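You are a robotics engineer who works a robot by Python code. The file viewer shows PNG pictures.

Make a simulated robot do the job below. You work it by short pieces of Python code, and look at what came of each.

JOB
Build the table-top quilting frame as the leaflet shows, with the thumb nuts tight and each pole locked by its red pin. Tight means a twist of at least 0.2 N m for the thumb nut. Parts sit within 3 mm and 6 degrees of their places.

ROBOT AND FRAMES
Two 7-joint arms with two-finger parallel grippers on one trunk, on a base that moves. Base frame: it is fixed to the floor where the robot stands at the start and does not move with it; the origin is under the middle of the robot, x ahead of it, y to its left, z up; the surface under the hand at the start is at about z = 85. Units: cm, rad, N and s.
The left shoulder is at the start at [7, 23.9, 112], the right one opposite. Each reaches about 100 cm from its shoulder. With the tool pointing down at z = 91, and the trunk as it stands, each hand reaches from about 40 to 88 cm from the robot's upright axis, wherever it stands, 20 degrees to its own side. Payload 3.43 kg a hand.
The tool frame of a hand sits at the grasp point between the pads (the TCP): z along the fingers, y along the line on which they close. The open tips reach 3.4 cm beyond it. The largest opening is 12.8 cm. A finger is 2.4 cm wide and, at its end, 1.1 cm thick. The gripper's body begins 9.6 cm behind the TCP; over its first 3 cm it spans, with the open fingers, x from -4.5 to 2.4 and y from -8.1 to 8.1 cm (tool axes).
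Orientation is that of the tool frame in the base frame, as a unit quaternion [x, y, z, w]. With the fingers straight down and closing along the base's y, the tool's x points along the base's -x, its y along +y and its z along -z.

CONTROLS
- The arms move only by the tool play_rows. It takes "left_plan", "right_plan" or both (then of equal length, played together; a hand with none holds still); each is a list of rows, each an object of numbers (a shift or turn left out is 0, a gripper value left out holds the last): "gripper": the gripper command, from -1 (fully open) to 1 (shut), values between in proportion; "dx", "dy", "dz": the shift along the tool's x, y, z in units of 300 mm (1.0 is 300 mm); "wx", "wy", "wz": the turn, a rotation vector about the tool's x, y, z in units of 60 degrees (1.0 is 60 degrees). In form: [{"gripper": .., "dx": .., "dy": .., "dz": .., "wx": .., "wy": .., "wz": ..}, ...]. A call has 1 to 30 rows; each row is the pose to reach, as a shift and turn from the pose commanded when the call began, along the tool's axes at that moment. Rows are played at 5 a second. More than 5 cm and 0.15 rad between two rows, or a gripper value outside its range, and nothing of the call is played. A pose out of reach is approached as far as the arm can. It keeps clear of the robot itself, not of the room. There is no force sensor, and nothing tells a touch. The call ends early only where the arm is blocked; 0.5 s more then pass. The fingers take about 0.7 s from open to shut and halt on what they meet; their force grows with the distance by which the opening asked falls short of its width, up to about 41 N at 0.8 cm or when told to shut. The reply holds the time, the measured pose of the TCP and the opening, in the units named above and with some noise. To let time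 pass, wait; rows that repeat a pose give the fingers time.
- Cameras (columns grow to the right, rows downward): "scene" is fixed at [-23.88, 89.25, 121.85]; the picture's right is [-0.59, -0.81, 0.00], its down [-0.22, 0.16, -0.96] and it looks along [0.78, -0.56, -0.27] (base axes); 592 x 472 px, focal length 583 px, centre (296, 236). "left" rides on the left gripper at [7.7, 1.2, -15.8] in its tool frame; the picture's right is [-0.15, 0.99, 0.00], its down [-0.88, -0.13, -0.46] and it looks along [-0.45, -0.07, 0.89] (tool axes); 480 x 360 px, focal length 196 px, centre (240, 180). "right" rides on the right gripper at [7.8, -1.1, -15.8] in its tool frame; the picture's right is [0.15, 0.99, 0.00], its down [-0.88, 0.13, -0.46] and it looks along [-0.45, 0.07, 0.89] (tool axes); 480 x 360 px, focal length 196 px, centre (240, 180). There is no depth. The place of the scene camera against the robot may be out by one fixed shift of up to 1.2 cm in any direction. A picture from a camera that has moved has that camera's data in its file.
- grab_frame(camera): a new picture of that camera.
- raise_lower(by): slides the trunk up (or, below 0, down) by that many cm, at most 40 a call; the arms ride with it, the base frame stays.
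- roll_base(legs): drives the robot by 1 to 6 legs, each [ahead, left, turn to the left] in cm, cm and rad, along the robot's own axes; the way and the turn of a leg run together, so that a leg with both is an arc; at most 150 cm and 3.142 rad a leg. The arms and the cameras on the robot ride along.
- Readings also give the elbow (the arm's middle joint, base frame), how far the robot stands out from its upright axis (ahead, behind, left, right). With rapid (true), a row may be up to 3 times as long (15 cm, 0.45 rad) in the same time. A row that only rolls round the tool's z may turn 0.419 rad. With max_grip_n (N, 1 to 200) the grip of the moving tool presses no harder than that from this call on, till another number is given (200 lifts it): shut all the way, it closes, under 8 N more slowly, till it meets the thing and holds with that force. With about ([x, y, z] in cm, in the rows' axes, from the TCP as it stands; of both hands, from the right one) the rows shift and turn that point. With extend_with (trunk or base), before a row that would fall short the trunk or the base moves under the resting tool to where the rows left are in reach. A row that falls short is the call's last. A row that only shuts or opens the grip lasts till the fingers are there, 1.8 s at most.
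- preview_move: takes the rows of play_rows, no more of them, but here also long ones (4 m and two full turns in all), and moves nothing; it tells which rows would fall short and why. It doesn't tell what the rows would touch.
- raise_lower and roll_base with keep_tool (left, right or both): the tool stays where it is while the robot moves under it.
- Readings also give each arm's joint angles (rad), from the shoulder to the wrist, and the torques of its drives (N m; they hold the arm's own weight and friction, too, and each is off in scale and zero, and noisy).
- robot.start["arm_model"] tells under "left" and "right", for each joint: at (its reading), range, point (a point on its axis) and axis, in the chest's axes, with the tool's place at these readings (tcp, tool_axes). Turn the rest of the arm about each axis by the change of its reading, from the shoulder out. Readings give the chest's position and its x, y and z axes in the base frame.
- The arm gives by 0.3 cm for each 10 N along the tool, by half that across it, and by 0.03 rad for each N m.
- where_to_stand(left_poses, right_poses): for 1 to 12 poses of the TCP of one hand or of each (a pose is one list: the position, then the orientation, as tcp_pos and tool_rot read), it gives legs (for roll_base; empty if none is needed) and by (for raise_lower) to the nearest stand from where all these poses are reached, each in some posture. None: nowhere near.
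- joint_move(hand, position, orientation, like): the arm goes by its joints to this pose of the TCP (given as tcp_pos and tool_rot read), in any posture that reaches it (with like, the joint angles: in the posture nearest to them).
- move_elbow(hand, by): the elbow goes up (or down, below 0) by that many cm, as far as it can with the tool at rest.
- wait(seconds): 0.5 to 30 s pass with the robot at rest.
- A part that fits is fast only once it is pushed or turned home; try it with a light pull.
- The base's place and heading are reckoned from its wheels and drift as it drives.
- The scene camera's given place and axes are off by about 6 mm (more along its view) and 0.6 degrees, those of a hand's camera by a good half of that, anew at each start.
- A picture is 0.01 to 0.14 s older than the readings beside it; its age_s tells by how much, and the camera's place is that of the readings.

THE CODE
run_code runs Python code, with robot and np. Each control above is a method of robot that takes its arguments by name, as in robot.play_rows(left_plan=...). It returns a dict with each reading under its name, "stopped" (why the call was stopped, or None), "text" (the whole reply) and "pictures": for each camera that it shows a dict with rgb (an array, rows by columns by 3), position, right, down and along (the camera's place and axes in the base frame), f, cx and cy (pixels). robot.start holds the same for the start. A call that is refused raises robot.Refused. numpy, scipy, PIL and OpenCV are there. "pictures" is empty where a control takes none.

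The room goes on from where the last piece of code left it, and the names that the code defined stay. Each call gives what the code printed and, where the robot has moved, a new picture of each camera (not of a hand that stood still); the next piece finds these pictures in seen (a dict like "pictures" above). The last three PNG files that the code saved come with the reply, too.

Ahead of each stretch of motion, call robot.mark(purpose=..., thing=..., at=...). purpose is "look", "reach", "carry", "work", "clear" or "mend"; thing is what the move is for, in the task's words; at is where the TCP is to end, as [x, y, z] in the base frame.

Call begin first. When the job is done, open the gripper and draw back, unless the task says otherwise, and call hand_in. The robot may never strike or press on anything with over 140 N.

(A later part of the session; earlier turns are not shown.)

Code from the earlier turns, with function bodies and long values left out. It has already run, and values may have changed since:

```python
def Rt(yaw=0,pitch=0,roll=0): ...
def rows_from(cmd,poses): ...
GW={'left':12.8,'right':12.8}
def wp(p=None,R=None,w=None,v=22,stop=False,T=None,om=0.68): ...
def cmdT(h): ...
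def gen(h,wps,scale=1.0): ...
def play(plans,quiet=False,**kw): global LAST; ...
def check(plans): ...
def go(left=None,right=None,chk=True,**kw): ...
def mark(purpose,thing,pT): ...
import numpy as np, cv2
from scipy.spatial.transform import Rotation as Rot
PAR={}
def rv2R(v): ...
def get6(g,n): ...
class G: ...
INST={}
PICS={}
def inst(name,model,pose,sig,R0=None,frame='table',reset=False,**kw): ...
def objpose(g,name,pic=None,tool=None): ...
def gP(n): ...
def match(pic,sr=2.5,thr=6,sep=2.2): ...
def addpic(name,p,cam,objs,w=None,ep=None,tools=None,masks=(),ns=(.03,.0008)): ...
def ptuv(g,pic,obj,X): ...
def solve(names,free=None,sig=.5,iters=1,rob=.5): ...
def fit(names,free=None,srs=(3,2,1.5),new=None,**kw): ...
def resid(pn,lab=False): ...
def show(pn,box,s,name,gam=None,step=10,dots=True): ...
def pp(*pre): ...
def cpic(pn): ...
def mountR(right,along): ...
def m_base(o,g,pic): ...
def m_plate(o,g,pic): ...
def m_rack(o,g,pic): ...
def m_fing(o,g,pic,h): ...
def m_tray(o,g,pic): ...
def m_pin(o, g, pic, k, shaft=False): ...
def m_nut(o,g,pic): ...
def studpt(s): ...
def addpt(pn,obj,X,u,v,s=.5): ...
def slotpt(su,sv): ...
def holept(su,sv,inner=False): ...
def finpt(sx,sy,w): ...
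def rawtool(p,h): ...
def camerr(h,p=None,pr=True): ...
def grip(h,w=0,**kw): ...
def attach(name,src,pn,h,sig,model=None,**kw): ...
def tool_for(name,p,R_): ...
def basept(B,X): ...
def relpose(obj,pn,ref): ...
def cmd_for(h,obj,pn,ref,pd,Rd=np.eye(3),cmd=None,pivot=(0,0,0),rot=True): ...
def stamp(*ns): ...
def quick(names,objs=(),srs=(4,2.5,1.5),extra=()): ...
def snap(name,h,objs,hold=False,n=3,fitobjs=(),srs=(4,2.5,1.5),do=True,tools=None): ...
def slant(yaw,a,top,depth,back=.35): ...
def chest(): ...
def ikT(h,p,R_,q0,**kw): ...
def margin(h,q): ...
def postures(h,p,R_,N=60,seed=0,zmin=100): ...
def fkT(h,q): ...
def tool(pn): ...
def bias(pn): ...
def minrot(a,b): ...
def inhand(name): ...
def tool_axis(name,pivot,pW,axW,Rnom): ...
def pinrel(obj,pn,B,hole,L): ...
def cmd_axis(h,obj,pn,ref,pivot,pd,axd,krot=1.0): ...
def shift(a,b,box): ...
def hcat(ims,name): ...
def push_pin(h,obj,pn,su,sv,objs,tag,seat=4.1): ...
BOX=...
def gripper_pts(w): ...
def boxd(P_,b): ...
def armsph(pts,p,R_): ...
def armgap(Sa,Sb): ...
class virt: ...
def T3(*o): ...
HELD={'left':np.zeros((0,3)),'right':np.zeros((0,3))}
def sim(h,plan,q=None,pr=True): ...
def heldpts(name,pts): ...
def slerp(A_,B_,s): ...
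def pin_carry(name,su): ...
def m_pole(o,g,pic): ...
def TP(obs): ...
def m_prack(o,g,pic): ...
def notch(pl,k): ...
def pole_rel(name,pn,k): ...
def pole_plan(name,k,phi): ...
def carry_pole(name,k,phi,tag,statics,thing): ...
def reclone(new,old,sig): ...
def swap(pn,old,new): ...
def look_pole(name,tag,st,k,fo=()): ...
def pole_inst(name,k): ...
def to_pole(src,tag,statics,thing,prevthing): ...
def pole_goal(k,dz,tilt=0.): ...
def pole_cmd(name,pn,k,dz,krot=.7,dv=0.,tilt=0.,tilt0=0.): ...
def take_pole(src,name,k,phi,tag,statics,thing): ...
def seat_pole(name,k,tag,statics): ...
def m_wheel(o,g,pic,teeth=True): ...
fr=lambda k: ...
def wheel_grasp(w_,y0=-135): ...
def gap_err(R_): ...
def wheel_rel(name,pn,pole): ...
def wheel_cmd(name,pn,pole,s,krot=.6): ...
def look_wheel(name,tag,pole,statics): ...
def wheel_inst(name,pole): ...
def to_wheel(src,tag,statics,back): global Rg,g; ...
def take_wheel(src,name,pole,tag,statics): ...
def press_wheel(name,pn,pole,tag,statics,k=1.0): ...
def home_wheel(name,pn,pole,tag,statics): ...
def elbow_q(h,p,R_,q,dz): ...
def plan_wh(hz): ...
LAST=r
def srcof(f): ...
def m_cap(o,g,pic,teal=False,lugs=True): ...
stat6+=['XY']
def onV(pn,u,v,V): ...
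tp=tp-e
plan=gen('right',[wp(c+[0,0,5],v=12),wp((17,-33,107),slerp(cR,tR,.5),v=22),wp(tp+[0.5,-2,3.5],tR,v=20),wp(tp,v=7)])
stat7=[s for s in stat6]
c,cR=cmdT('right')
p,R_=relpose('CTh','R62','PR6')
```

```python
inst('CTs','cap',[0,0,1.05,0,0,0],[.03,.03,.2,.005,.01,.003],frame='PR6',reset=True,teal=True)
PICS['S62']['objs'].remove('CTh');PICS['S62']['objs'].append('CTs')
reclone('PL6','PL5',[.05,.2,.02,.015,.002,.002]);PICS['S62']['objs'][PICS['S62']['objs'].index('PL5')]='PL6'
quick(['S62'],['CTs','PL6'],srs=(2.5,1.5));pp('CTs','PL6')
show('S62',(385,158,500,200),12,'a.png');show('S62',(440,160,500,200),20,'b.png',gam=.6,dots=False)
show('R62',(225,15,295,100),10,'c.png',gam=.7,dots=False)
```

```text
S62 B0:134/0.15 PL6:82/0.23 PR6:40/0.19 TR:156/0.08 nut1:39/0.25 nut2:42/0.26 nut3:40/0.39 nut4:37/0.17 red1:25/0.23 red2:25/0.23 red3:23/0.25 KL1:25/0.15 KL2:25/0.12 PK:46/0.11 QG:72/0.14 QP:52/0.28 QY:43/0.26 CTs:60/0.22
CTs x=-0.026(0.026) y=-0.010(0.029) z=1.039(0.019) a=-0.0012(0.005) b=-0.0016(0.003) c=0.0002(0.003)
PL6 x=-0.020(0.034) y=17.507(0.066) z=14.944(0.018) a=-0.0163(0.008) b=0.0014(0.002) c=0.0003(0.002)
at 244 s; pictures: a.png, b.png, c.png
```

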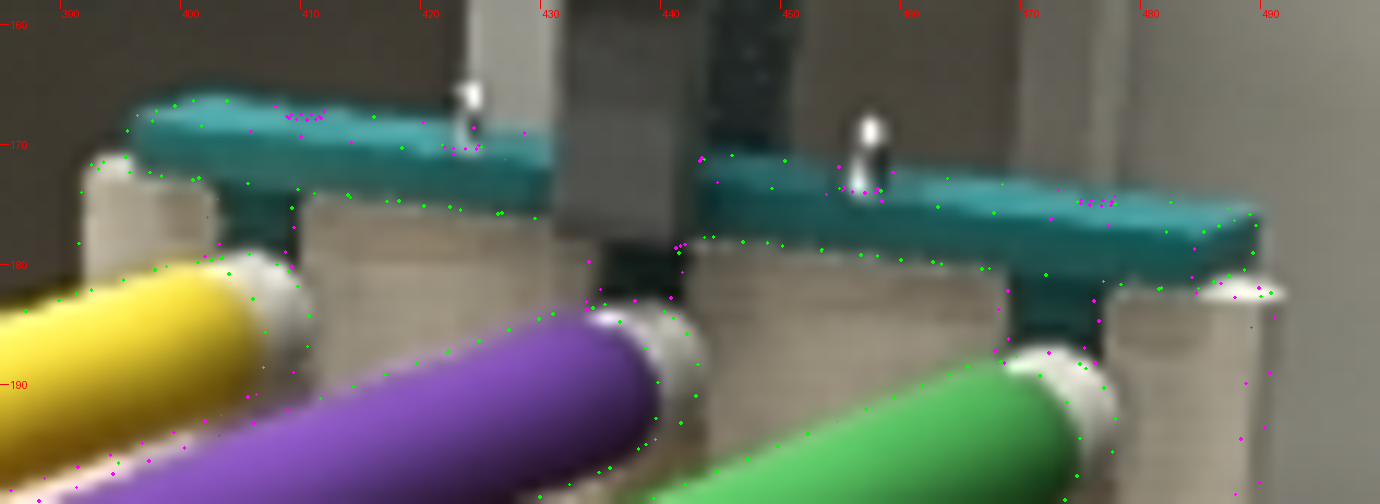

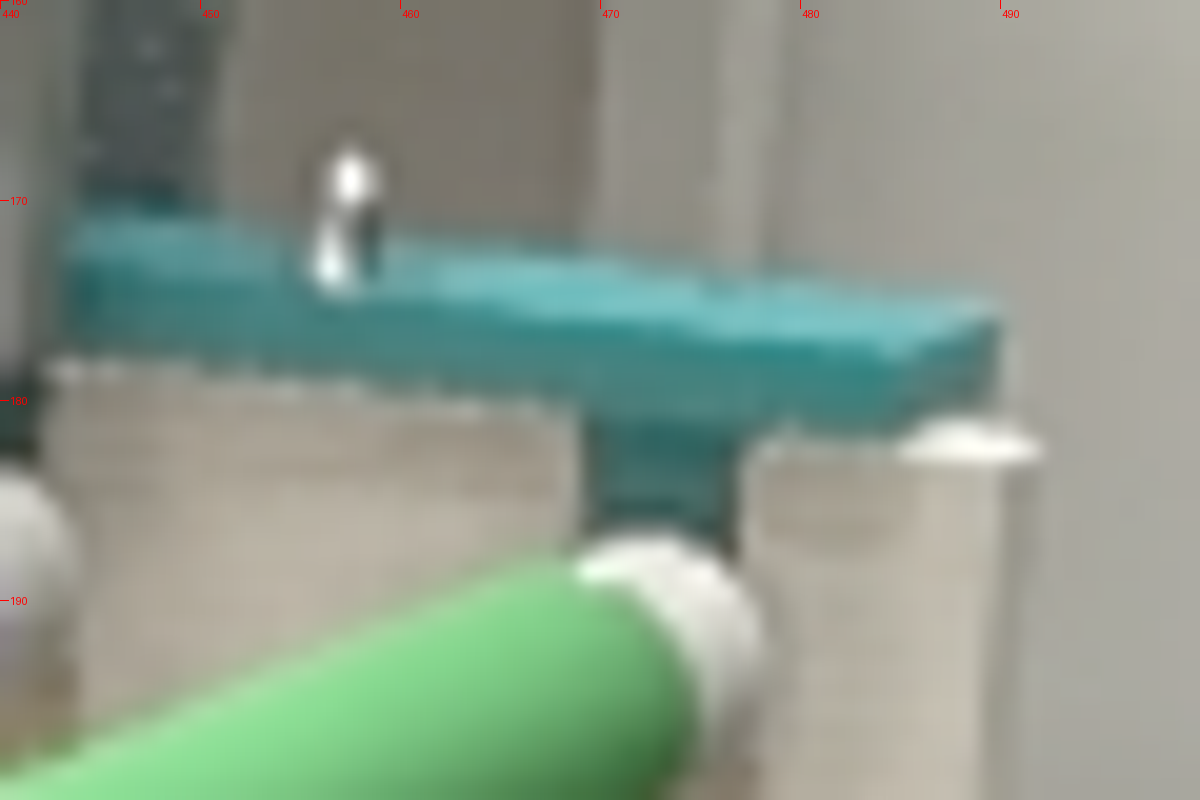

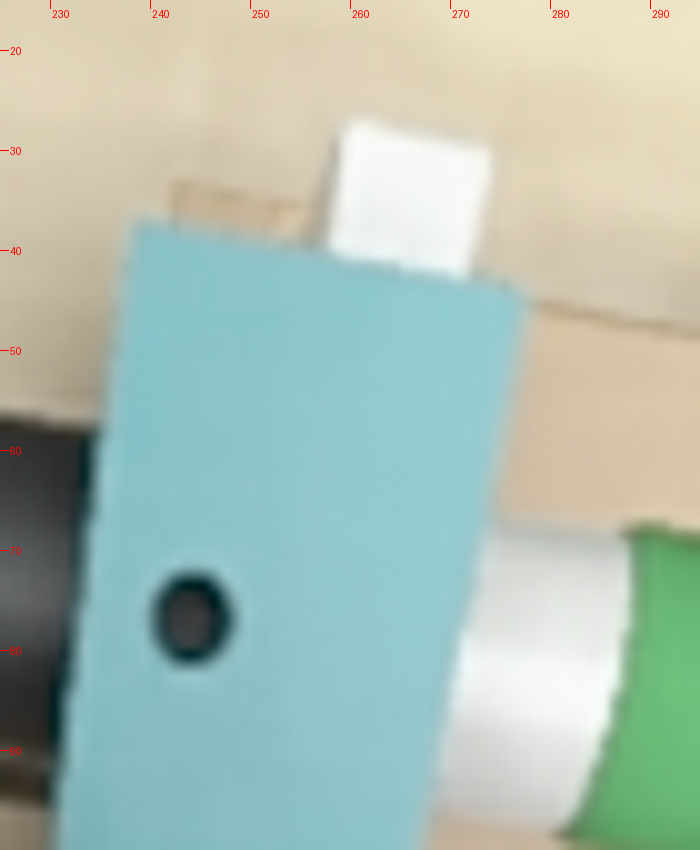

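```python
HELD['right']=np.zeros((0,3));stat7+=['CTs'];stat7[stat7.index('PL5')]='PL6'
BOX['CTs']=([-9.4,-19.05,100],[10.7,-15.85,101.12])
c,cR=cmdT('right')
pc,Rc=objpose(gP,'CG');g=pc+[0,0,2.17];Rg=Rt(np.degrees(PAR['CG.c']));e=np.array([-.05,.05,-.02]);er=np.array([0,.003,0]);Rg=rv2R(-er)@Rg;print(g)
pre=[wp(c+[0,0,.55],T=.2,stop=True),wp(w=4.0,T=.25,stop=True),wp(c+[0,0,5.5],v=14)]
rest=[wp((15,-28,106),slerp(cR,Rg,.6),w=3.5,v=22),wp(g-e+[0,0,5],Rg,v=20),wp(g-e,v=7)]
plan=gen('right',pre+rest);q,S=sim('right',plan);check({'right':plan});sim('right',plan[5:])
mark('clear','teal cap bar',c+[0,0,5.5]);k=6
go(right=pre,chk=False,quiet=True)
snap('R63r','right',stat7,do=False)
plan=gen('right',rest);sim('right',plan)
mark('reach','grey cap bar',g);play({'right':plan})
snap('R63','right',['CG','B0','PK'],fitobjs=['CG']);pp('CG');print(bias('R63'));tp,tR=tool('R63');pc,Rc=objpose(gP,'CG');print(tR.T@(pc-tp),Rot.from_matrix(tR.T@Rc).as_rotvec())
show('R63r',(170,40,310,240),4,'a.png',dots=False)
```

```text
[ 22.61 -30.1   91.42]
right 19 rows; margin (0.2, 4, 0) q end [ 1.62  1.21 -1.93  1.4  -1.5   1.26 -2.68] elbow [ -8. -42. 125.] {'fing-PR': (0.0, 0), 'fing-QP': (0.6, 0), 'fing-XP': (0.0, 0), 'fing-sR1': (2.5, 0), 'fing-sR2': (1.9, 2), 'fing-CTs': (0.1, 1), 'fing-CG': (0.8, 18)}
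right 14 rows; margin (0.21, 4, 0) q end [ 1.62  1.21 -1.93  1.4  -1.5   1.26 -2.68] elbow [ -8. -42. 125.] {'fing-PR': (1.7, 0), 'fing-QP': (2.6, 0), 'fing-XP': (1.8, 0), 'fing-sR1': (2.8, 0), 'fing-sR2': (2.0, 2), 'fing-CTs': (0.6, 0), 'fing-CG': (0.8, 13)}
right tool [  0.86 -17.51 108.28] err [-0.1  -0.1   0.06] rot mrad [-0.5  3.7  0.2]
right 13 rows; margin (0.24, 4, 0) q end [ 1.61  1.21 -1.91  1.41 -1.51  1.27 -2.67] elbow [ -8. -42. 125.] {'fing-sR2': (2.1, 1), 'fing-CTs': (2.7, 2), 'fing-CG': (0.8, 12)}
t 249.9 rows 13
right: at [ 22.64 -29.91  91.45] err [-0.02  0.24  0.01] rot [2. 5. 4.] w 3.58 elbow [ -8. -42. 125.]
    q [1.602, 1.218, -1.911, 1.415, -1.508, 1.264, -2.677] tq [14.22, 1.15, 12.8, 0.74, -0.13, 0.02, 0.3]
right tool [ 22.52 -30.14  91.32] err [-0.14  0.01 -0.12] rot mrad [0.4 4.8 2.8]
R63 CG:82/0.16 B0:23/0.17 PK:49/0.09 Fright:40/0.19
CG x=22.620(0.023) y=-30.108(0.034) z=89.175(0.056) a=-0.0001(0.003) b=-0.0002(0.003) c=-0.0058(0.002)
(array([-0.06,  0.09, -0.06]), array([0., 0., 0.]))
[-0.02 -0.05  2.2 ] [-0.01  3.14  0.  ]
at 250 s; pictures: scene, right, a.png
```

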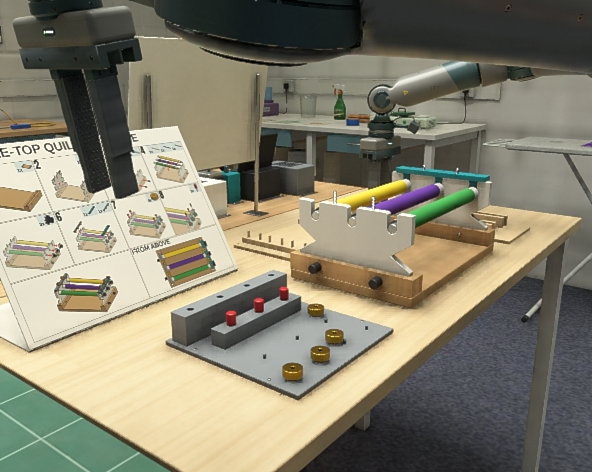

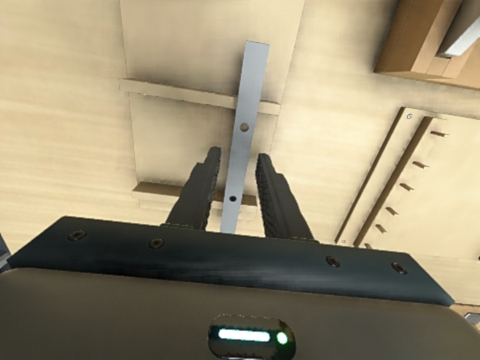

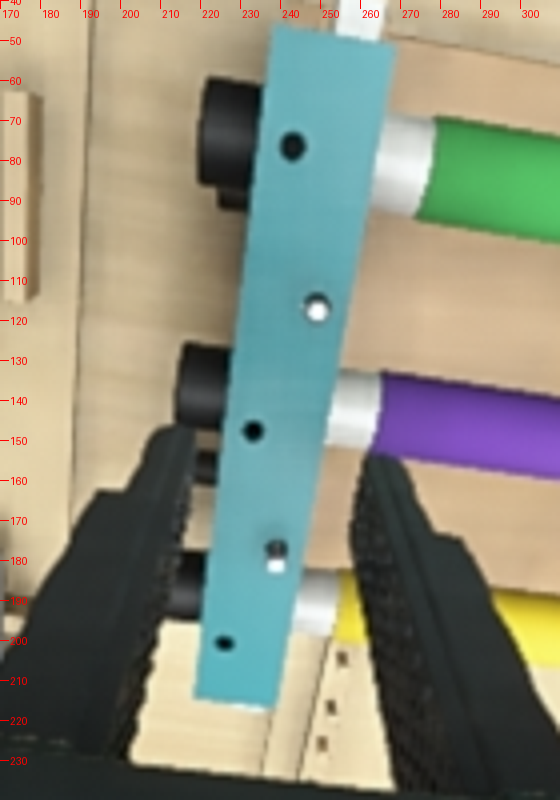

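```python
grip('right',0)
pic=snap('R64','right',['B0','PK'],True)
attach('CGh','CG','R64','right',[.05,.1,.05,.01,.01,.01]);pic['objs'].append('CGh');quick(['R64'],['CGh'],srs=(2.5,1.5));pp('CGh')
BOX.pop('CG')
HELD['right']=heldpts('CGh',[[x,y,z] for x in np.linspace(-10,10,11) for y in(-.9,.9) for z in(-1,0)]+[[x+a,0,-2.6] for x in(-7.5,0,7.5) for a in(-.6,.6)])
pq,Rq=objpose(gP,'PL6');print(pq);Rq=rv2R([0,0,.008])
tp,tR=tool_for('CGh',[0.32,17.9,100.1+2.3+.65+1.0],Rq);e=np.array([-.2,-.05,.08]);er=np.array([0,.001,-.001]);tp=tp-e;tR=rv2R(-er)@tR
c,cR=cmdT('right');print(tp)
plan=gen('right',[wp(c+[0,0,5],v=12),wp((20,-26,108),slerp(cR,tR,.3),v=22),wp((6,0,110),slerp(cR,tR,.7),v=24),wp(tp+[0.3,-1.5,3.5],tR,v=20),wp(tp,v=7)]);q,S=sim('right',plan);check({'right':plan+[(tp-[0,0,3.4],tR,0)]})
_,SL=sim('left',[(cmdT('left')[0],cmdT('left')[1],GW['left'])],pr=False);print('armgap',armgap(S,SL))
```

```text
t 250.5 rows 1
right: at [ 22.61 -29.88  91.43] err [-0.05  0.27 -0.01] rot [-7. -0.  2.] w 1.67 elbow [ -8. -42. 125.]
    q [1.604, 1.22, -1.911, 1.422, -1.518, 1.262, -2.667] tq [13.77, 1.33, 13.0, 1.2, -0.16, 0.08, 0.17]
right tool [ 22.62 -30.1   91.36] err [-0.05  0.06 -0.08] rot mrad [-4.6 -1.2  2.8]
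R64 B0:23/0.12 PK:48/0.07
R64 B0:23/0.12 PK:48/0.07 CGh:66/0.15
CGh x=-0.023(0.016) y=-0.001(0.010) z=2.193(0.033) a=-0.0020(0.009) b=-0.0020(0.007) c=-0.0033(0.002)
[  0.32  17.96 100.12]
[  0.49  17.97 106.16]
right 20 rows; margin (0.33, 7, 0) q end [ 1.82  0.48 -1.76  2.06 -1.41  1.41 -1.32] elbow [  6. -15. 135.] {'held-table': (2.1, 0), 'held-sR2': (2.8, 7), 'held-CTs': (2.8, 7), 'held-sL1': (0.7, 19), 'held-sL2': (0.7, 19), 'held-PL': (1.3, 19), 'fing-sL1': (2.4, 19), 'fing-sL2': (2.1, 19), 'fing-PL': (2.7, 19), 'held-QG': (2.4, 19), 'held-QP': (2.4, 19), 'held-QY': (2.4, 19)}
armgap (np.float64(33.9), 11)
at 251 s; pictures: scene, right
```

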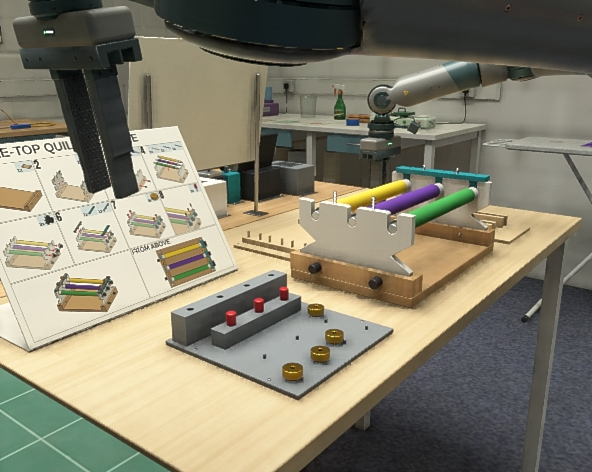

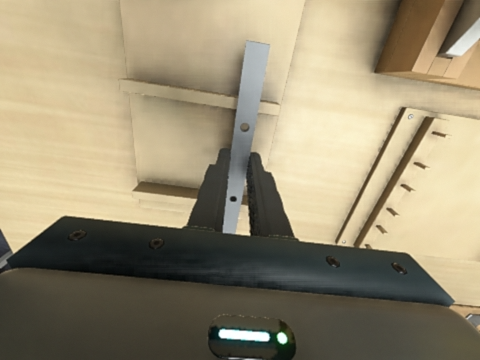

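```python
mark('carry','grey cap bar',tp-[0,0,3]);play({'right':plan})
snap('R65','right',stat7+['CGh'],True,do=False);snap('S65','scene',stat7+['CGh','Fright'],do=False,tools={'right':'R65'})
reclone('PL7','PL6',[.05,.2,.02,.015,.002,.002])
for n in('R65','S65'): PICS[n]['objs'][PICS[n]['objs'].index('PL6')]='PL7'
stat7[stat7.index('PL6')]='PL7'
quick(['R65','S65'],['CGh','PL7']);pp('CGh','PL7','n.R65');print(bias('R65'))
p,R_=relpose('CGh','R65','PL7');print(p,Rot.from_matrix(R_).as_rotvec()*1000)
show('R65',(190,10,310,240),4,'a.png');show('S65',(285,160,430,240),8,'b.png')
```

```text
t 255.8 rows 20
right: at [  0.36  17.72 106.41] err [-0.14 -0.25  0.25] rot [ 0. -1. -3.] w 1.67 elbow [  6. -16. 135.]
    q [1.824, 0.496, -1.749, 2.087, -1.408, 1.422, -1.309] tq [17.63, 1.75, 13.48, 0.37, -0.06, 0.16, 0.26]
right tool [  0.34  17.67 106.37] err [-0.16 -0.3   0.21] rot mrad [-0.1 -2.8 -1.9]
R65 B0:60/0.64 PL7:3/0.24 PR6:3/0.62 TR:171/0.16 nut1:42/0.26 nut2:36/0.30 nut3:35/0.42 nut4:28/0.32 red1:22/0.31 red2:23/0.23 red3:22/0.18 KL1:11/0.25 PK:36/0.19 QG:47/0.12 QP:51/0.18 QY:40/0.12 CGh:63/0.20
S65 B0:131/0.16 PL7:81/0.16 PR6:41/0.19 TR:158/0.09 nut1:39/0.25 nut2:40/0.26 nut3:40/0.36 nut4:36/0.17 red1:25/0.24 red2:25/0.25 red3:23/0.26 KL1:24/0.16 KL2:25/0.12 PK:47/0.11 QG:70/0.16 QP:49/0.27 QY:39/0.27 CTs:64/0.22 CGh:87/0.20
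CGh x=0.031(0.014) y=-0.001(0.009) z=2.181(0.016) a=0.0055(0.008) b=-0.0046(0.002) c=-0.0040(0.002)
PL7 x=-0.047(0.019) y=17.579(0.037) z=14.940(0.016) a=-0.0075(0.007) b=0.0009(0.002) c=-0.0005(0.002)
n.R65 x=0.081(0.012) y=0.097(0.019) z=-0.050(0.011) a=0.0002(0.001) b=0.0013(0.001) c=0.0008(0.000)
(array([-0.08, -0.2 ,  0.16]), array([ 0., -0., -0.]))
[ 0.11 -0.4   4.01] [20.96 -2.82  0.36]
at 256 s; pictures: scene, right, a.png, b.png
```

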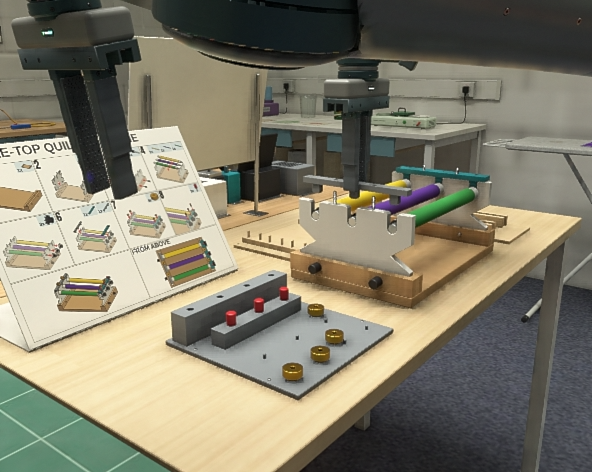

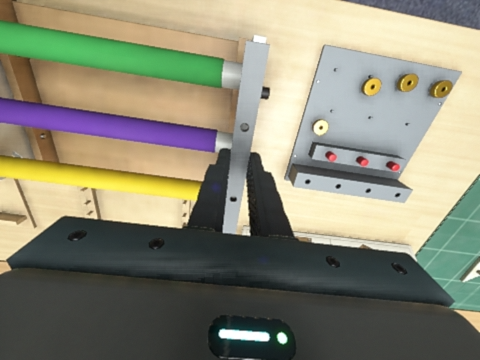

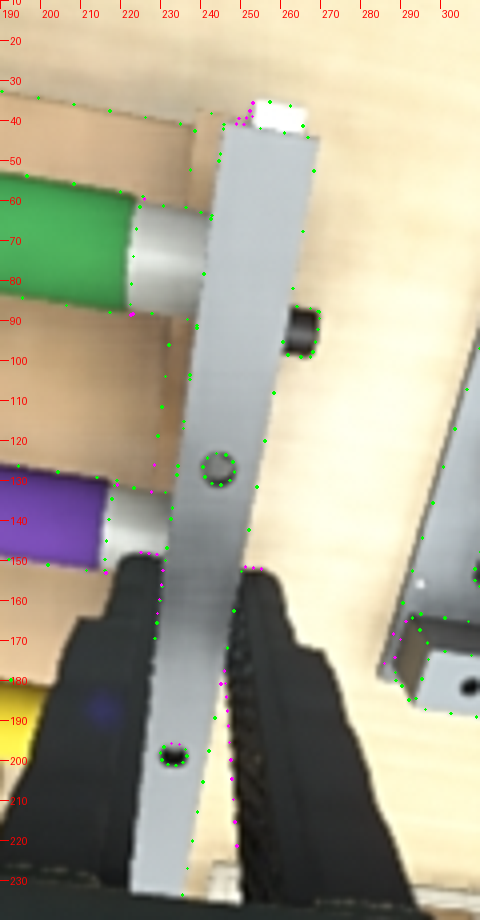

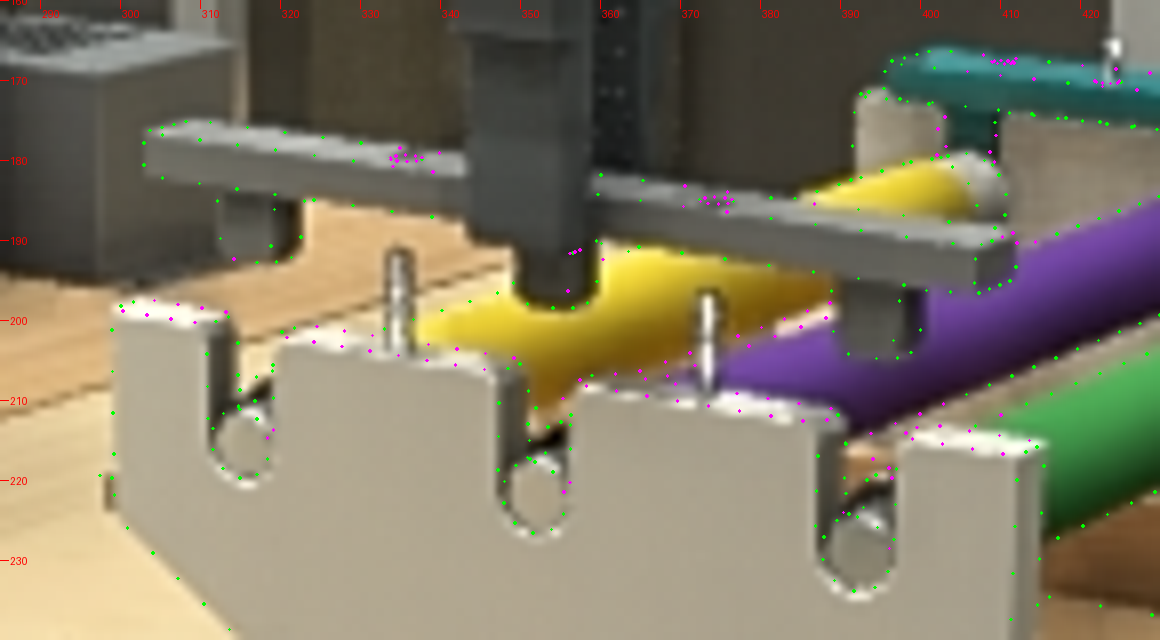

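```python
c,cR=cmdT('right')
go(right=[wp(c+[-.11,.38,-.45],rv2R([-.004,.002,0])@cR,v=2)],chk=False)
snap('R66','right',stat7+['CGh'],True,do=False);snap('S66','scene',stat7+['CGh','Fright'],do=False,tools={'right':'R66'})
quick(['R66','S66']);print(bias('R66'))
p,R_=relpose('CGh','R66','PL7');print(p,Rot.from_matrix(R_).as_rotvec()*1000)
show('R66',(210,20,290,220),5,'a.png',dots=False)
```

```text
t 256.9 rows 3
right: at [  0.38  18.23 105.76] err [-0.01 -0.12  0.05] rot [ 4. -3. -3.] w 1.67 elbow [  6. -15. 135.]
    q [1.82, 0.482, -1.765, 2.082, -1.419, 1.405, -1.302] tq [17.85, 0.96, 13.65, 1.23, -0.18, -0.1, 0.21]
right tool [  0.26  18.3  105.74] err [-0.12 -0.05  0.03] rot mrad [ 4.4 -3.6 -2.7]
R66 B0:57/0.63 PL7:8/0.50 PR6:3/0.46 TR:171/0.17 nut1:42/0.29 nut2:35/0.22 nut3:33/0.40 nut4:26/0.27 red1:22/0.25 red2:24/0.23 red3:22/0.19 KL1:9/0.30 PK:28/0.17 QG:53/0.20 QP:54/0.19 QY:41/0.13 CGh:56/0.25
S66 B0:132/0.17 PL7:82/0.17 PR6:40/0.19 TR:159/0.08 nut1:39/0.25 nut2:41/0.26 nut3:40/0.36 nut4:36/0.19 red1:25/0.24 red2:25/0.25 red3:23/0.27 KL1:25/0.17 KL2:25/0.11 PK:46/0.11 QG:71/0.16 QP:50/0.28 QY:40/0.27 CTs:63/0.22 CGh:87/0.20
(array([-0.03, -0.05,  0.09]), array([ 0., -0., -0.]))
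[0.04 0.14 3.52] [20.14 -0.62 -0.39]
at 257 s; pictures: scene, right, a.png
```

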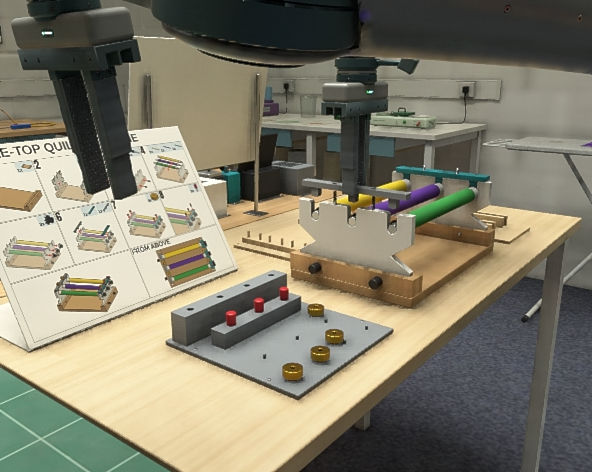

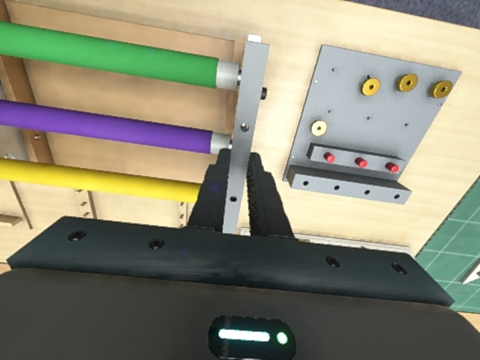

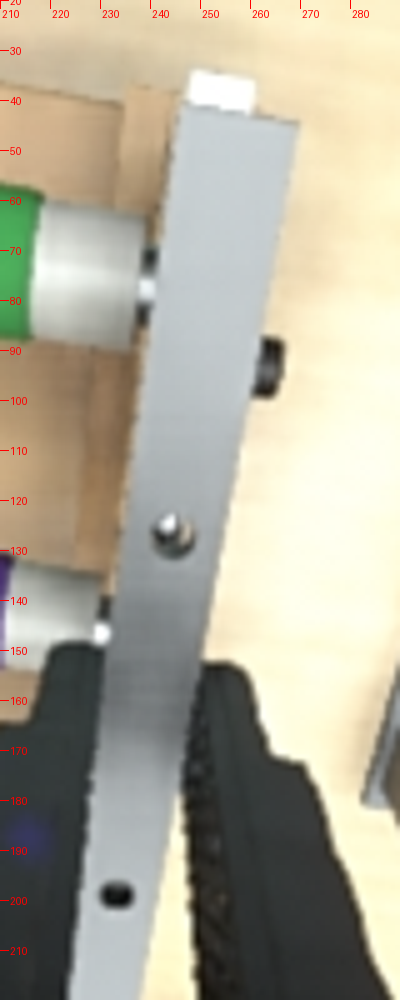

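```python
c,cR=cmdT('right')
go(right=[wp(c+[-.03,-.17,-.15],T=.2),wp(c+[-.03,-.17,-1.0],v=2.5)],chk=False)
snap('R67','right',stat7+['CGh'],True,do=False);snap('S67','scene',stat7+['CGh','Fright'],do=False,tools={'right':'R67'})
quick(['R67','S67']);print(bias('R67'))
p,R_=relpose('CGh','R67','PL7');print(p,Rot.from_matrix(R_).as_rotvec()*1000)
show('R67',(210,20,290,220),5,'a.png',dots=False)
```

```text
t 258.1 rows 5
right: at [  0.31  17.95 104.73] err [-0.04 -0.22  0.02] rot [ 2. -3. -3.] w 1.67 elbow [  6. -15. 134.]
    q [1.805, 0.483, -1.773, 2.091, -1.44, 1.396, -1.295] tq [17.68, 1.9, 13.31, 0.19, -0.17, -0.02, 0.27]
right tool [  0.25  18.18 104.79] err [-0.11  0.    0.08] rot mrad [ 3.4 -4.2 -2.2]
R67 B0:49/0.72 PL7:7/0.51 PR6:4/0.23 TR:176/0.16 nut1:43/0.24 nut2:36/0.24 nut3:36/0.44 nut4:26/0.32 red1:22/0.23 red2:23/0.23 red3:22/0.23 KL1:11/0.21 PK:23/0.20 QG:47/0.16 QP:46/0.14 QY:38/0.13 CGh:53/0.30
S67 B0:130/0.15 PL7:79/0.16 PR6:41/0.19 TR:158/0.09 nut1:39/0.25 nut2:41/0.25 nut3:40/0.35 nut4:37/0.17 red1:25/0.24 red2:25/0.23 red3:23/0.27 KL1:24/0.18 KL2:25/0.12 PK:47/0.11 QG:71/0.17 QP:48/0.34 QY:41/0.25 CTs:65/0.23 CGh:82/0.23
(array([-0.1 , -0.03,  0.1 ]), array([ 0., -0., -0.]))
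[-0.06  0.02  2.52] [19.44 -1.79 -0.11]
at 258 s; pictures: scene, right, a.png
```

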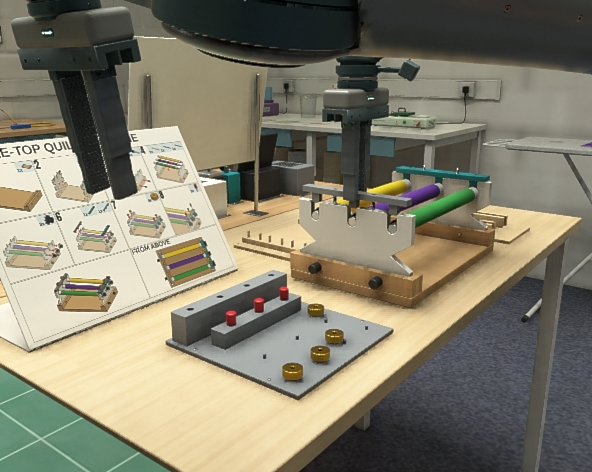

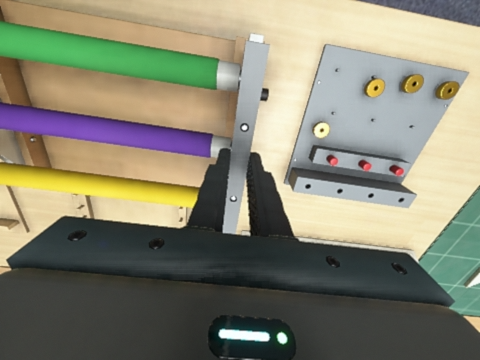

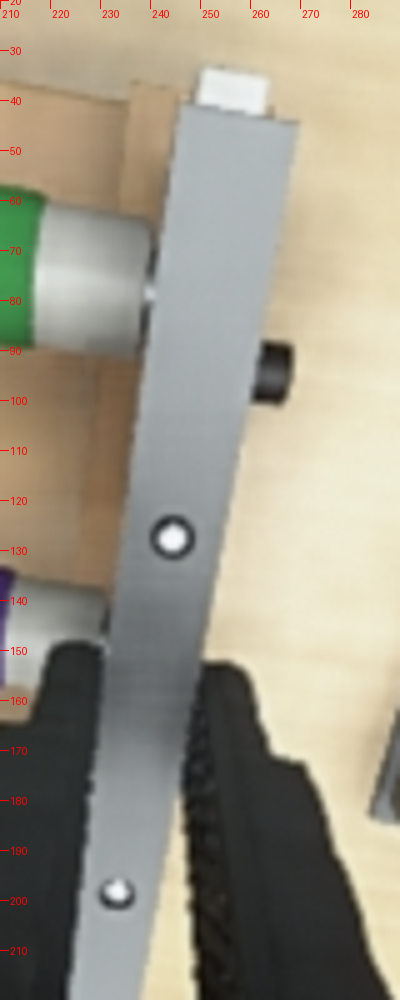

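```python
c,cR=cmdT('right')
go(right=[wp(c+[.04,-.40,-1.1],v=3),wp(c+[.04,-.42,-1.9],v=2.5)],chk=False)
reclone('PL8','PL7',[.05,.3,.02,.025,.002,.002]);stat7[stat7.index('PL7')]='PL8'
reclone('PR8','PR6',[.05,.2,.02,.015,.002,.002]);stat7[stat7.index('PR6')]='PR8'
inst('CTs8','cap',[0,0,1.02,0,0,0],[.03,.03,.05,.005,.005,.003],frame='PR8',reset=True,teal=True);stat7[stat7.index('CTs')]='CTs8'
snap('R68','right',stat7+['CGh'],True,do=False);snap('S68','scene',stat7+['CGh','Fright'],do=False,tools={'right':'R68'})
quick(['R68','S68'],['PL8','PR8']);print(bias('R68'));pp('PL8','PR8')
p,R_=relpose('CGh','R68','PL8');print(p,Rot.from_matrix(R_).as_rotvec()*1000)
show('S68',(290,175,430,240),9,'b.png',dots=False)
```

```text
t 259.7 rows 6
right: at [  0.15  17.66 103.31] err [-0.24 -0.1   0.5 ] rot [-1. -0. -1.] w 1.67 elbow [  6. -15. 133.]
    q [1.778, 0.489, -1.787, 2.093, -1.47, 1.388, -1.295] tq [15.7, 2.27, 9.59, 2.25, 0.05, 0.07, 0.14]
right tool [  0.24  17.72 103.27] err [-0.16 -0.04  0.45] rot mrad [-0.3  0.1 -3.1]
R68 B0:60/0.61 PL8:5/0.42 PR8:1/0.25 TR:175/0.16 nut1:43/0.20 nut2:39/0.22 nut3:38/0.36 nut4:29/0.26 red1:22/0.22 red2:23/0.26 red3:22/0.22 KL1:13/0.20 PK:13/0.12 QG:37/0.10 QP:37/0.15 QY:21/0.23 CGh:60/0.21
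S68 B0:116/0.16 PL8:60/0.24 PR8:42/0.24 TR:157/0.09 nut1:40/0.26 nut2:41/0.25 nut3:40/0.35 nut4:37/0.17 red1:25/0.24 red2:25/0.23 red3:23/0.27 KL1:25/0.18 KL2:25/0.11 PK:46/0.11 QG:62/0.16 QP:41/0.27 QY:32/0.17 XG:1/0.91 CTs8:65/0.19 CGh:65/0.18
(array([-0.15,  0.04,  0.48]), array([ 0.,  0., -0.]))
PL8 x=-0.044(0.019) y=17.351(0.036) z=14.928(0.016) a=0.0132(0.007) b=0.0006(0.002) c=-0.0002(0.002)
PR8 x=-0.005(0.032) y=-17.443(0.081) z=14.910(0.015) a=0.0013(0.009) b=-0.0014(0.001) c=0.0000(0.002)
[-0.09 -0.05  1.01] [3.84 2.29 1.09]
at 260 s; pictures: scene, right, b.png
```

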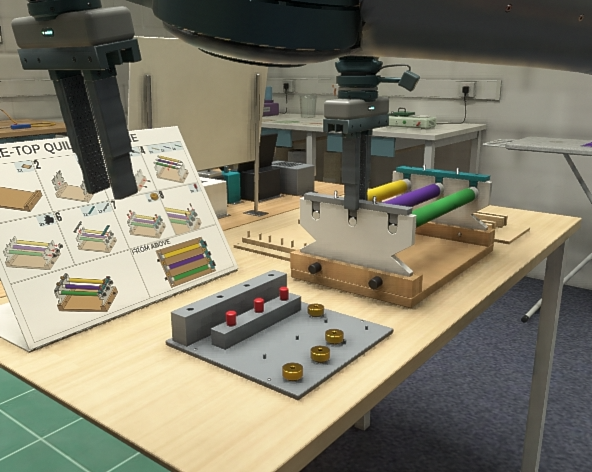

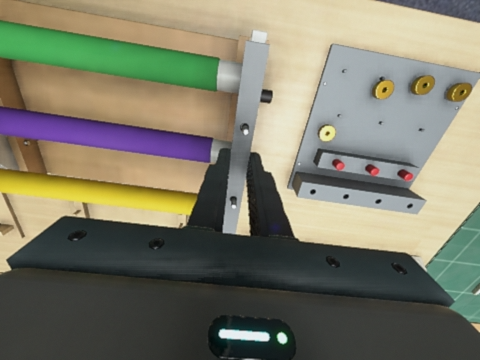

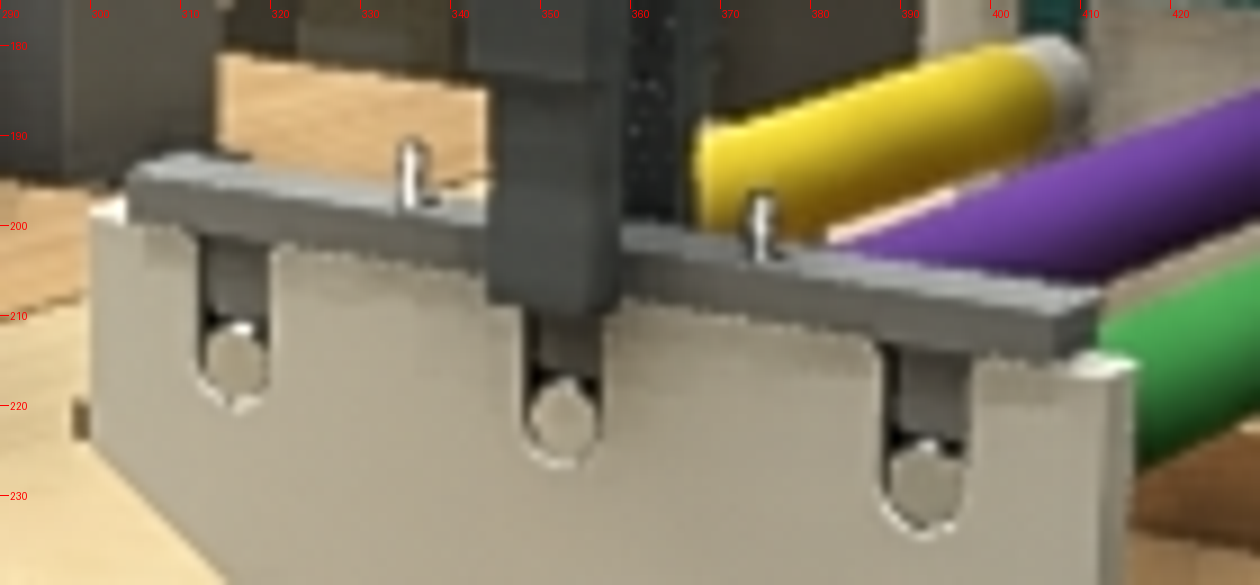

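```python
pp('nut','nut1','nut2','nut3','nut4','red','red1','red2','red3','TR','tray')
print(INST['nut1'],)
show('S68',(270,295,360,390),11,'a.png',dots=False)
show('R68',(360,65,480,125),10,'b.png',dots=False)
show('R55',(160,150,280,240),10,'c.png',dots=False)
```

```text
nut r=1.289(0.002) h=1.033(0.011) hr=0.317(0.005)
nut1 x=-10.603(0.017) y=48.773(0.017) z=87.300(0.020) a=0.0000(0.000) b=0.0000(0.000) c=0.0000(0.000)
nut2 x=-10.627(0.016) y=42.971(0.016) z=87.253(0.020) a=0.0000(0.000) b=0.0000(0.000) c=0.0000(0.000)
nut3 x=-9.193(0.014) y=37.559(0.014) z=87.317(0.020) a=0.0000(0.000) b=0.0000(0.000) c=0.0000(0.000)
nut4 x=-1.847(0.012) y=31.670(0.013) z=87.228(0.019) a=0.0000(0.000) b=0.0000(0.000) c=0.0000(0.000)
red r=0.675(0.002) h=1.785(0.014) sr=0.250(0.000) sl=2.300(0.000)
red1 x=2.379(0.016) y=45.815(0.017) z=90.023(0.021) a=0.0000(0.000) b=0.0000(0.000) c=0.0000(0.000)
red2 x=2.358(0.014) y=40.020(0.014) z=90.022(0.020) a=0.0000(0.000) b=0.0000(0.000) c=0.0000(0.000)
red3 x=2.331(0.013) y=34.223(0.013) z=90.032(0.019) a=0.0000(0.000) b=0.0000(0.000) c=0.0000(0.000)
TR x=0.000(0.000) y=0.000(0.000) z=0.000(0.000) a=0.0000(0.000) b=0.0000(0.000) c=-0.0037(0.000)
tray u0=-13.766(0.022) u1=9.462(0.055) v0=28.633(0.018) v1=51.627(0.030) z=85.888(0.019) bu=7.212(0.017) bw=1.489(0.003) bv0=29.061(0.014) bv1=50.986(0.019) bz=90.216(0.018) ru=2.210(0.017) rw=1.306(0.002) rv0=31.558(0.014) rv1=48.494(0.020) rz=88.247(0.018)
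{'model': 'nut', 'R0': array([[1., 0., 0.],
       [0., 1., 0.],
       [0., 0., 1.]]), 'frame': 'table', 'kw': {}}
at 260 s; pictures: a.png, b.png, c.png
```

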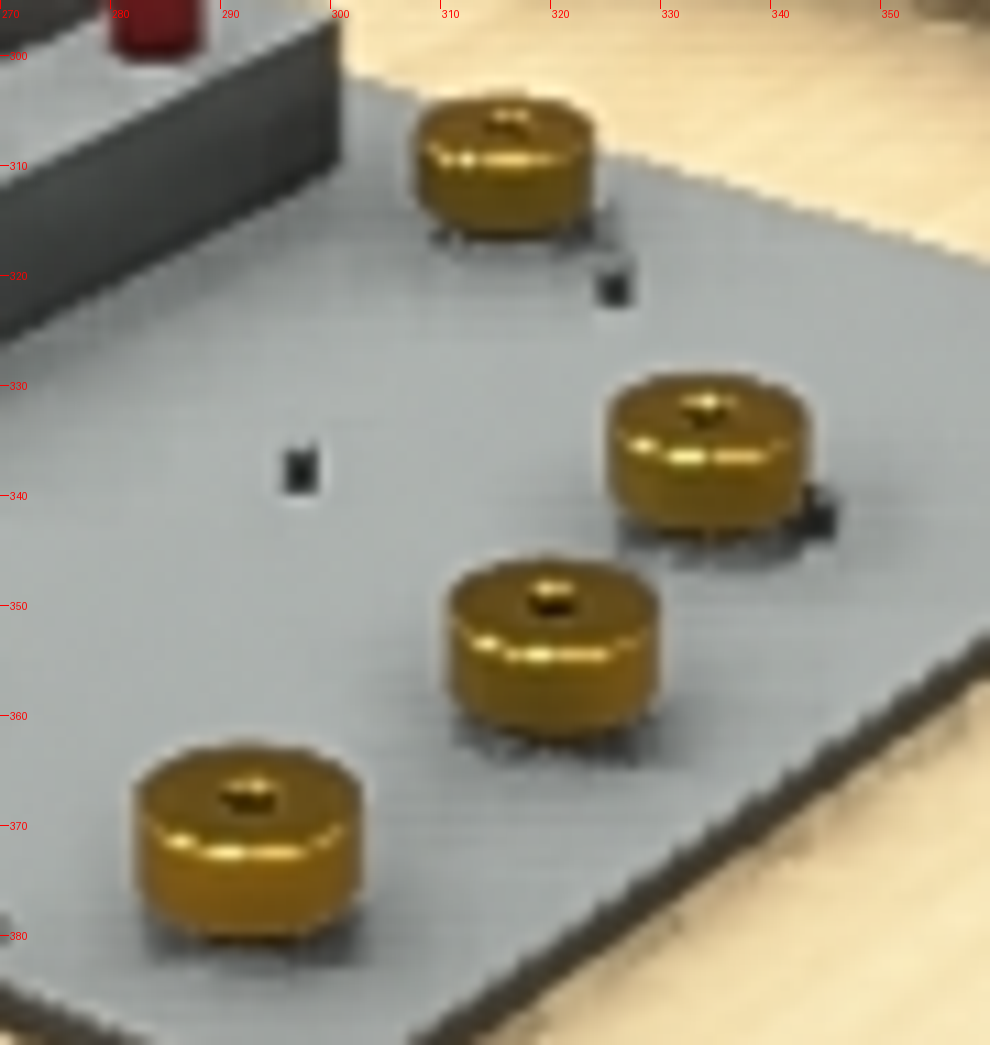

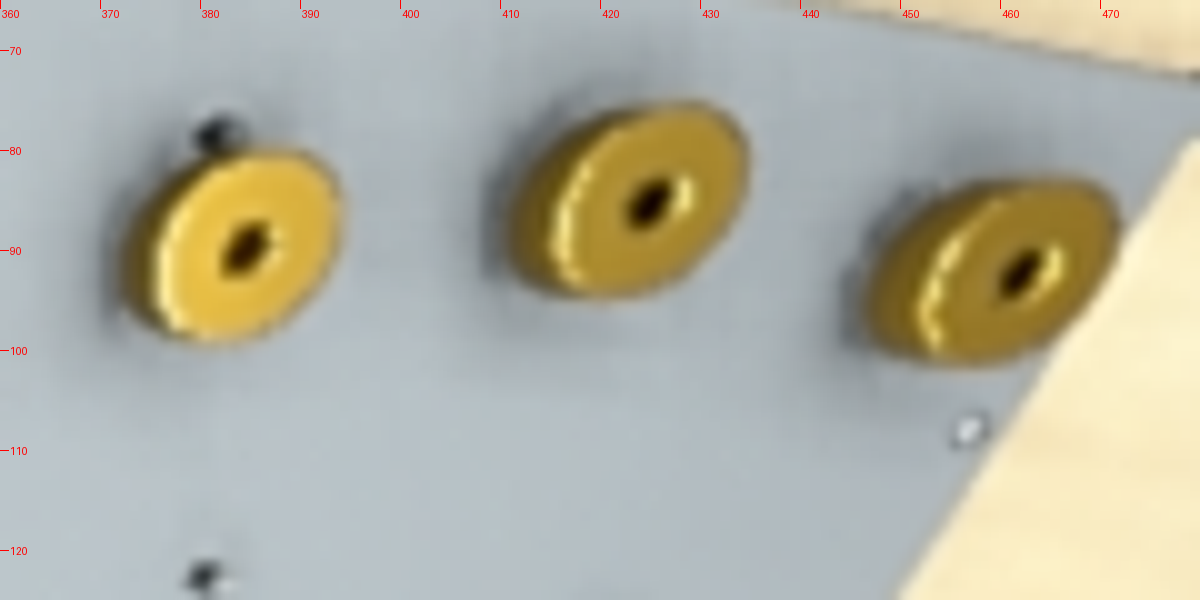

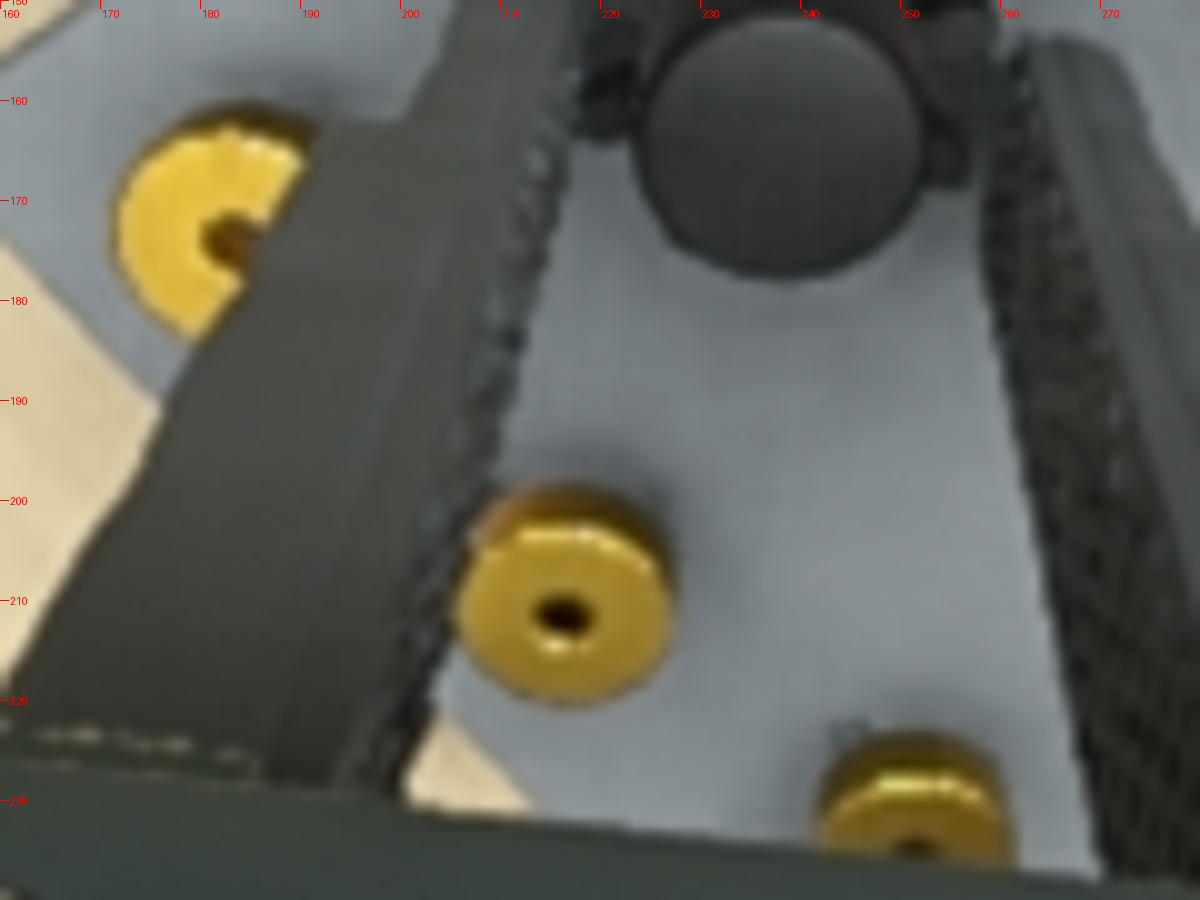

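```python
HELD['right']=np.zeros((0,3))
inst('CGs','cap',[0,0,1.01,0,0,0],[.04,.04,.04,.005,.005,.003],frame='PL8',reset=True);stat7+=['CGs']
BOX['CGs']=([-9.7,16.9,100],[10.35,18.75,101.12])
BOX['redh']=([.9,31.5,85],[3.55,48.5,88.25]);BOX.pop('reds')
for n in('red1','red2','red3'): p=get6(gP,n)[:3];BOX[n]=([p[0]-.68,p[1]-.68,88],[p[0]+.68,p[1]+.68,90.05])
for n in('nut1','nut2','nut3','nut4'): p=get6(gP,n)[:3];BOX[n]=([p[0]-1.1,p[1]-1.1,85],[p[0]+1.1,p[1]+1.1,87.3])
BOX['tray']=([-13.8,28.6,85],[9.5,51.6,85.89])
for n,(u,v) in dict(pg1=(-4.87,46.9),pg2=(-2.9,38.85),pg3=(-6.7,32.95),pg4=(-10.65,37.15),pg5=(-10.65,31.35)).items(): BOX[n]=([u-.25,v-.25,85],[u+.25,v+.25,86.6])
c,cR=cmdT('right')
g=np.r_[get6(gP,'nut2')[:2],89.62];Rg=Rt(80);e=np.array([-.28,-.08,.08])
pre=[wp(c+[0,0,.45],T=.2,stop=True),wp(w=3.7,T=.25,stop=True),wp(c+[0,0,4.5],v=14)]
rest=[wp((-6,32,106),slerp(cR,Rg,.6),v=22),wp(g-e+[0,0,5],Rg,v=20),wp(g-e,v=7)]
plan=gen('right',pre+rest);q,S=sim('right',plan);check({'right':plan});print(armgap(S,SL))
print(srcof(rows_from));print(LAST["right joints allow a turn about the tool's z of"])
```

```text
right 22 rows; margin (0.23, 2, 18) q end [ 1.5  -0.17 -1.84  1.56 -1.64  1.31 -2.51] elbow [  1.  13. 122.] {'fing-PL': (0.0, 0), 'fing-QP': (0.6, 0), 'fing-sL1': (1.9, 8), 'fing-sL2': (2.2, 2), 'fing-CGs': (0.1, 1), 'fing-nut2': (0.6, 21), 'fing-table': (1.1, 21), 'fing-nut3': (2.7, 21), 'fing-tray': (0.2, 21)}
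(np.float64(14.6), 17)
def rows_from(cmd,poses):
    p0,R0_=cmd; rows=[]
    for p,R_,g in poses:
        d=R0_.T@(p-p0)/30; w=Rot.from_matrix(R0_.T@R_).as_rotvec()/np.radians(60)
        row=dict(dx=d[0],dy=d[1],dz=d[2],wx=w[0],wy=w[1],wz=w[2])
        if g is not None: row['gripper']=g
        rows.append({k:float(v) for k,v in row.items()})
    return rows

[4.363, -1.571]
at 260 s; pictures: scene
```

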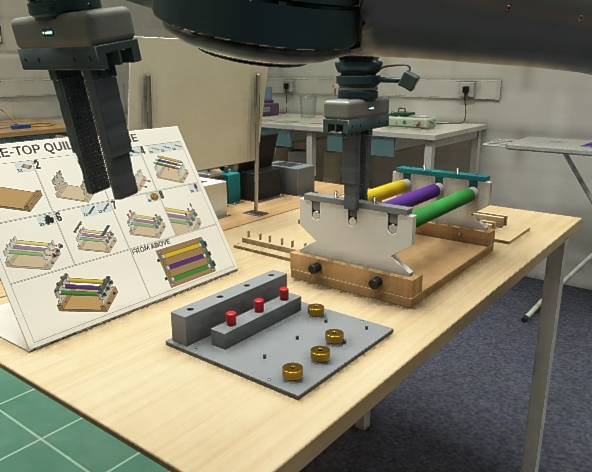

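```python
mark('clear','grey cap bar',c+[0,0,4.5])
go(right=pre,chk=False,quiet=True)
snap('R69r','right',stat7,do=False)
rest=[wp((-6,32,106),slerp(cR,Rg,.6),v=22),wp(g-e+[0,0,6],Rg,v=20),wp(g-e+[0,0,1.5],v=9)]
plan=gen('right',rest);sim('right',plan)
mark('reach','thumb nut',g);play({'right':plan})
trayobjs=['TR','nut1','nut2','nut3','nut4','red1','red2','red3','B0','KL1','KL2']
snap('R69','right',trayobjs,fitobjs=['nut2']);pp('nut2');print(bias('R69'));tp,tR=tool('R69');print(tR.T@(get6(gP,'nut2')[:3]-tp))
show('R69',(190,120,290,200),8,'a.png')
```

```text
right tool [  0.41  17.7  107.35] err [ 0.01 -0.05  0.04] rot mrad [-6.   1.  -1.6]
right 15 rows; margin (0.23, 2, 12) q end [ 1.53 -0.17 -1.83  1.57 -1.61  1.32 -2.5 ] elbow [  1.  12. 123.] {'fing-sL1': (1.9, 2), 'fing-sL2': (3.0, 0), 'fing-CGs': (2.4, 2), 'fing-nut2': (0.7, 14), 'fing-table': (2.6, 14), 'fing-nut3': (2.7, 14), 'fing-tray': (1.8, 14)}
t 265.3 rows 15
right: at [-10.71  42.92  91.11] err [-0.36 -0.13  0.07] rot [ 1.  3. -0.] w 3.67 elbow [  1.  12. 123.]
    q [1.525, -0.164, -1.824, 1.595, -1.625, 1.323, -2.482] tq [18.37, 1.62, 14.58, 3.02, -0.15, -0.02, 0.14]
right tool [-10.68  43.16  91.15] err [-0.34  0.11  0.11] rot mrad [1.9 1.6 0.2]
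R69 TR:96/0.10 nut1:39/0.33 nut2:31/0.11 nut3:30/0.36 nut4:36/0.26 red1:23/0.10 red2:25/0.21 red3:24/0.35 Fright:40/0.12
nut2 x=-10.620(0.021) y=43.065(0.084) z=86.916(0.212) a=0.0000(0.000) b=0.0000(0.000) c=0.0000(0.000)
(array([-0.37,  0.13,  0.12]), array([ 0.,  0., -0.]))
[ 0.11 -0.13  4.24]
at 265 s; pictures: scene, right, a.png
```

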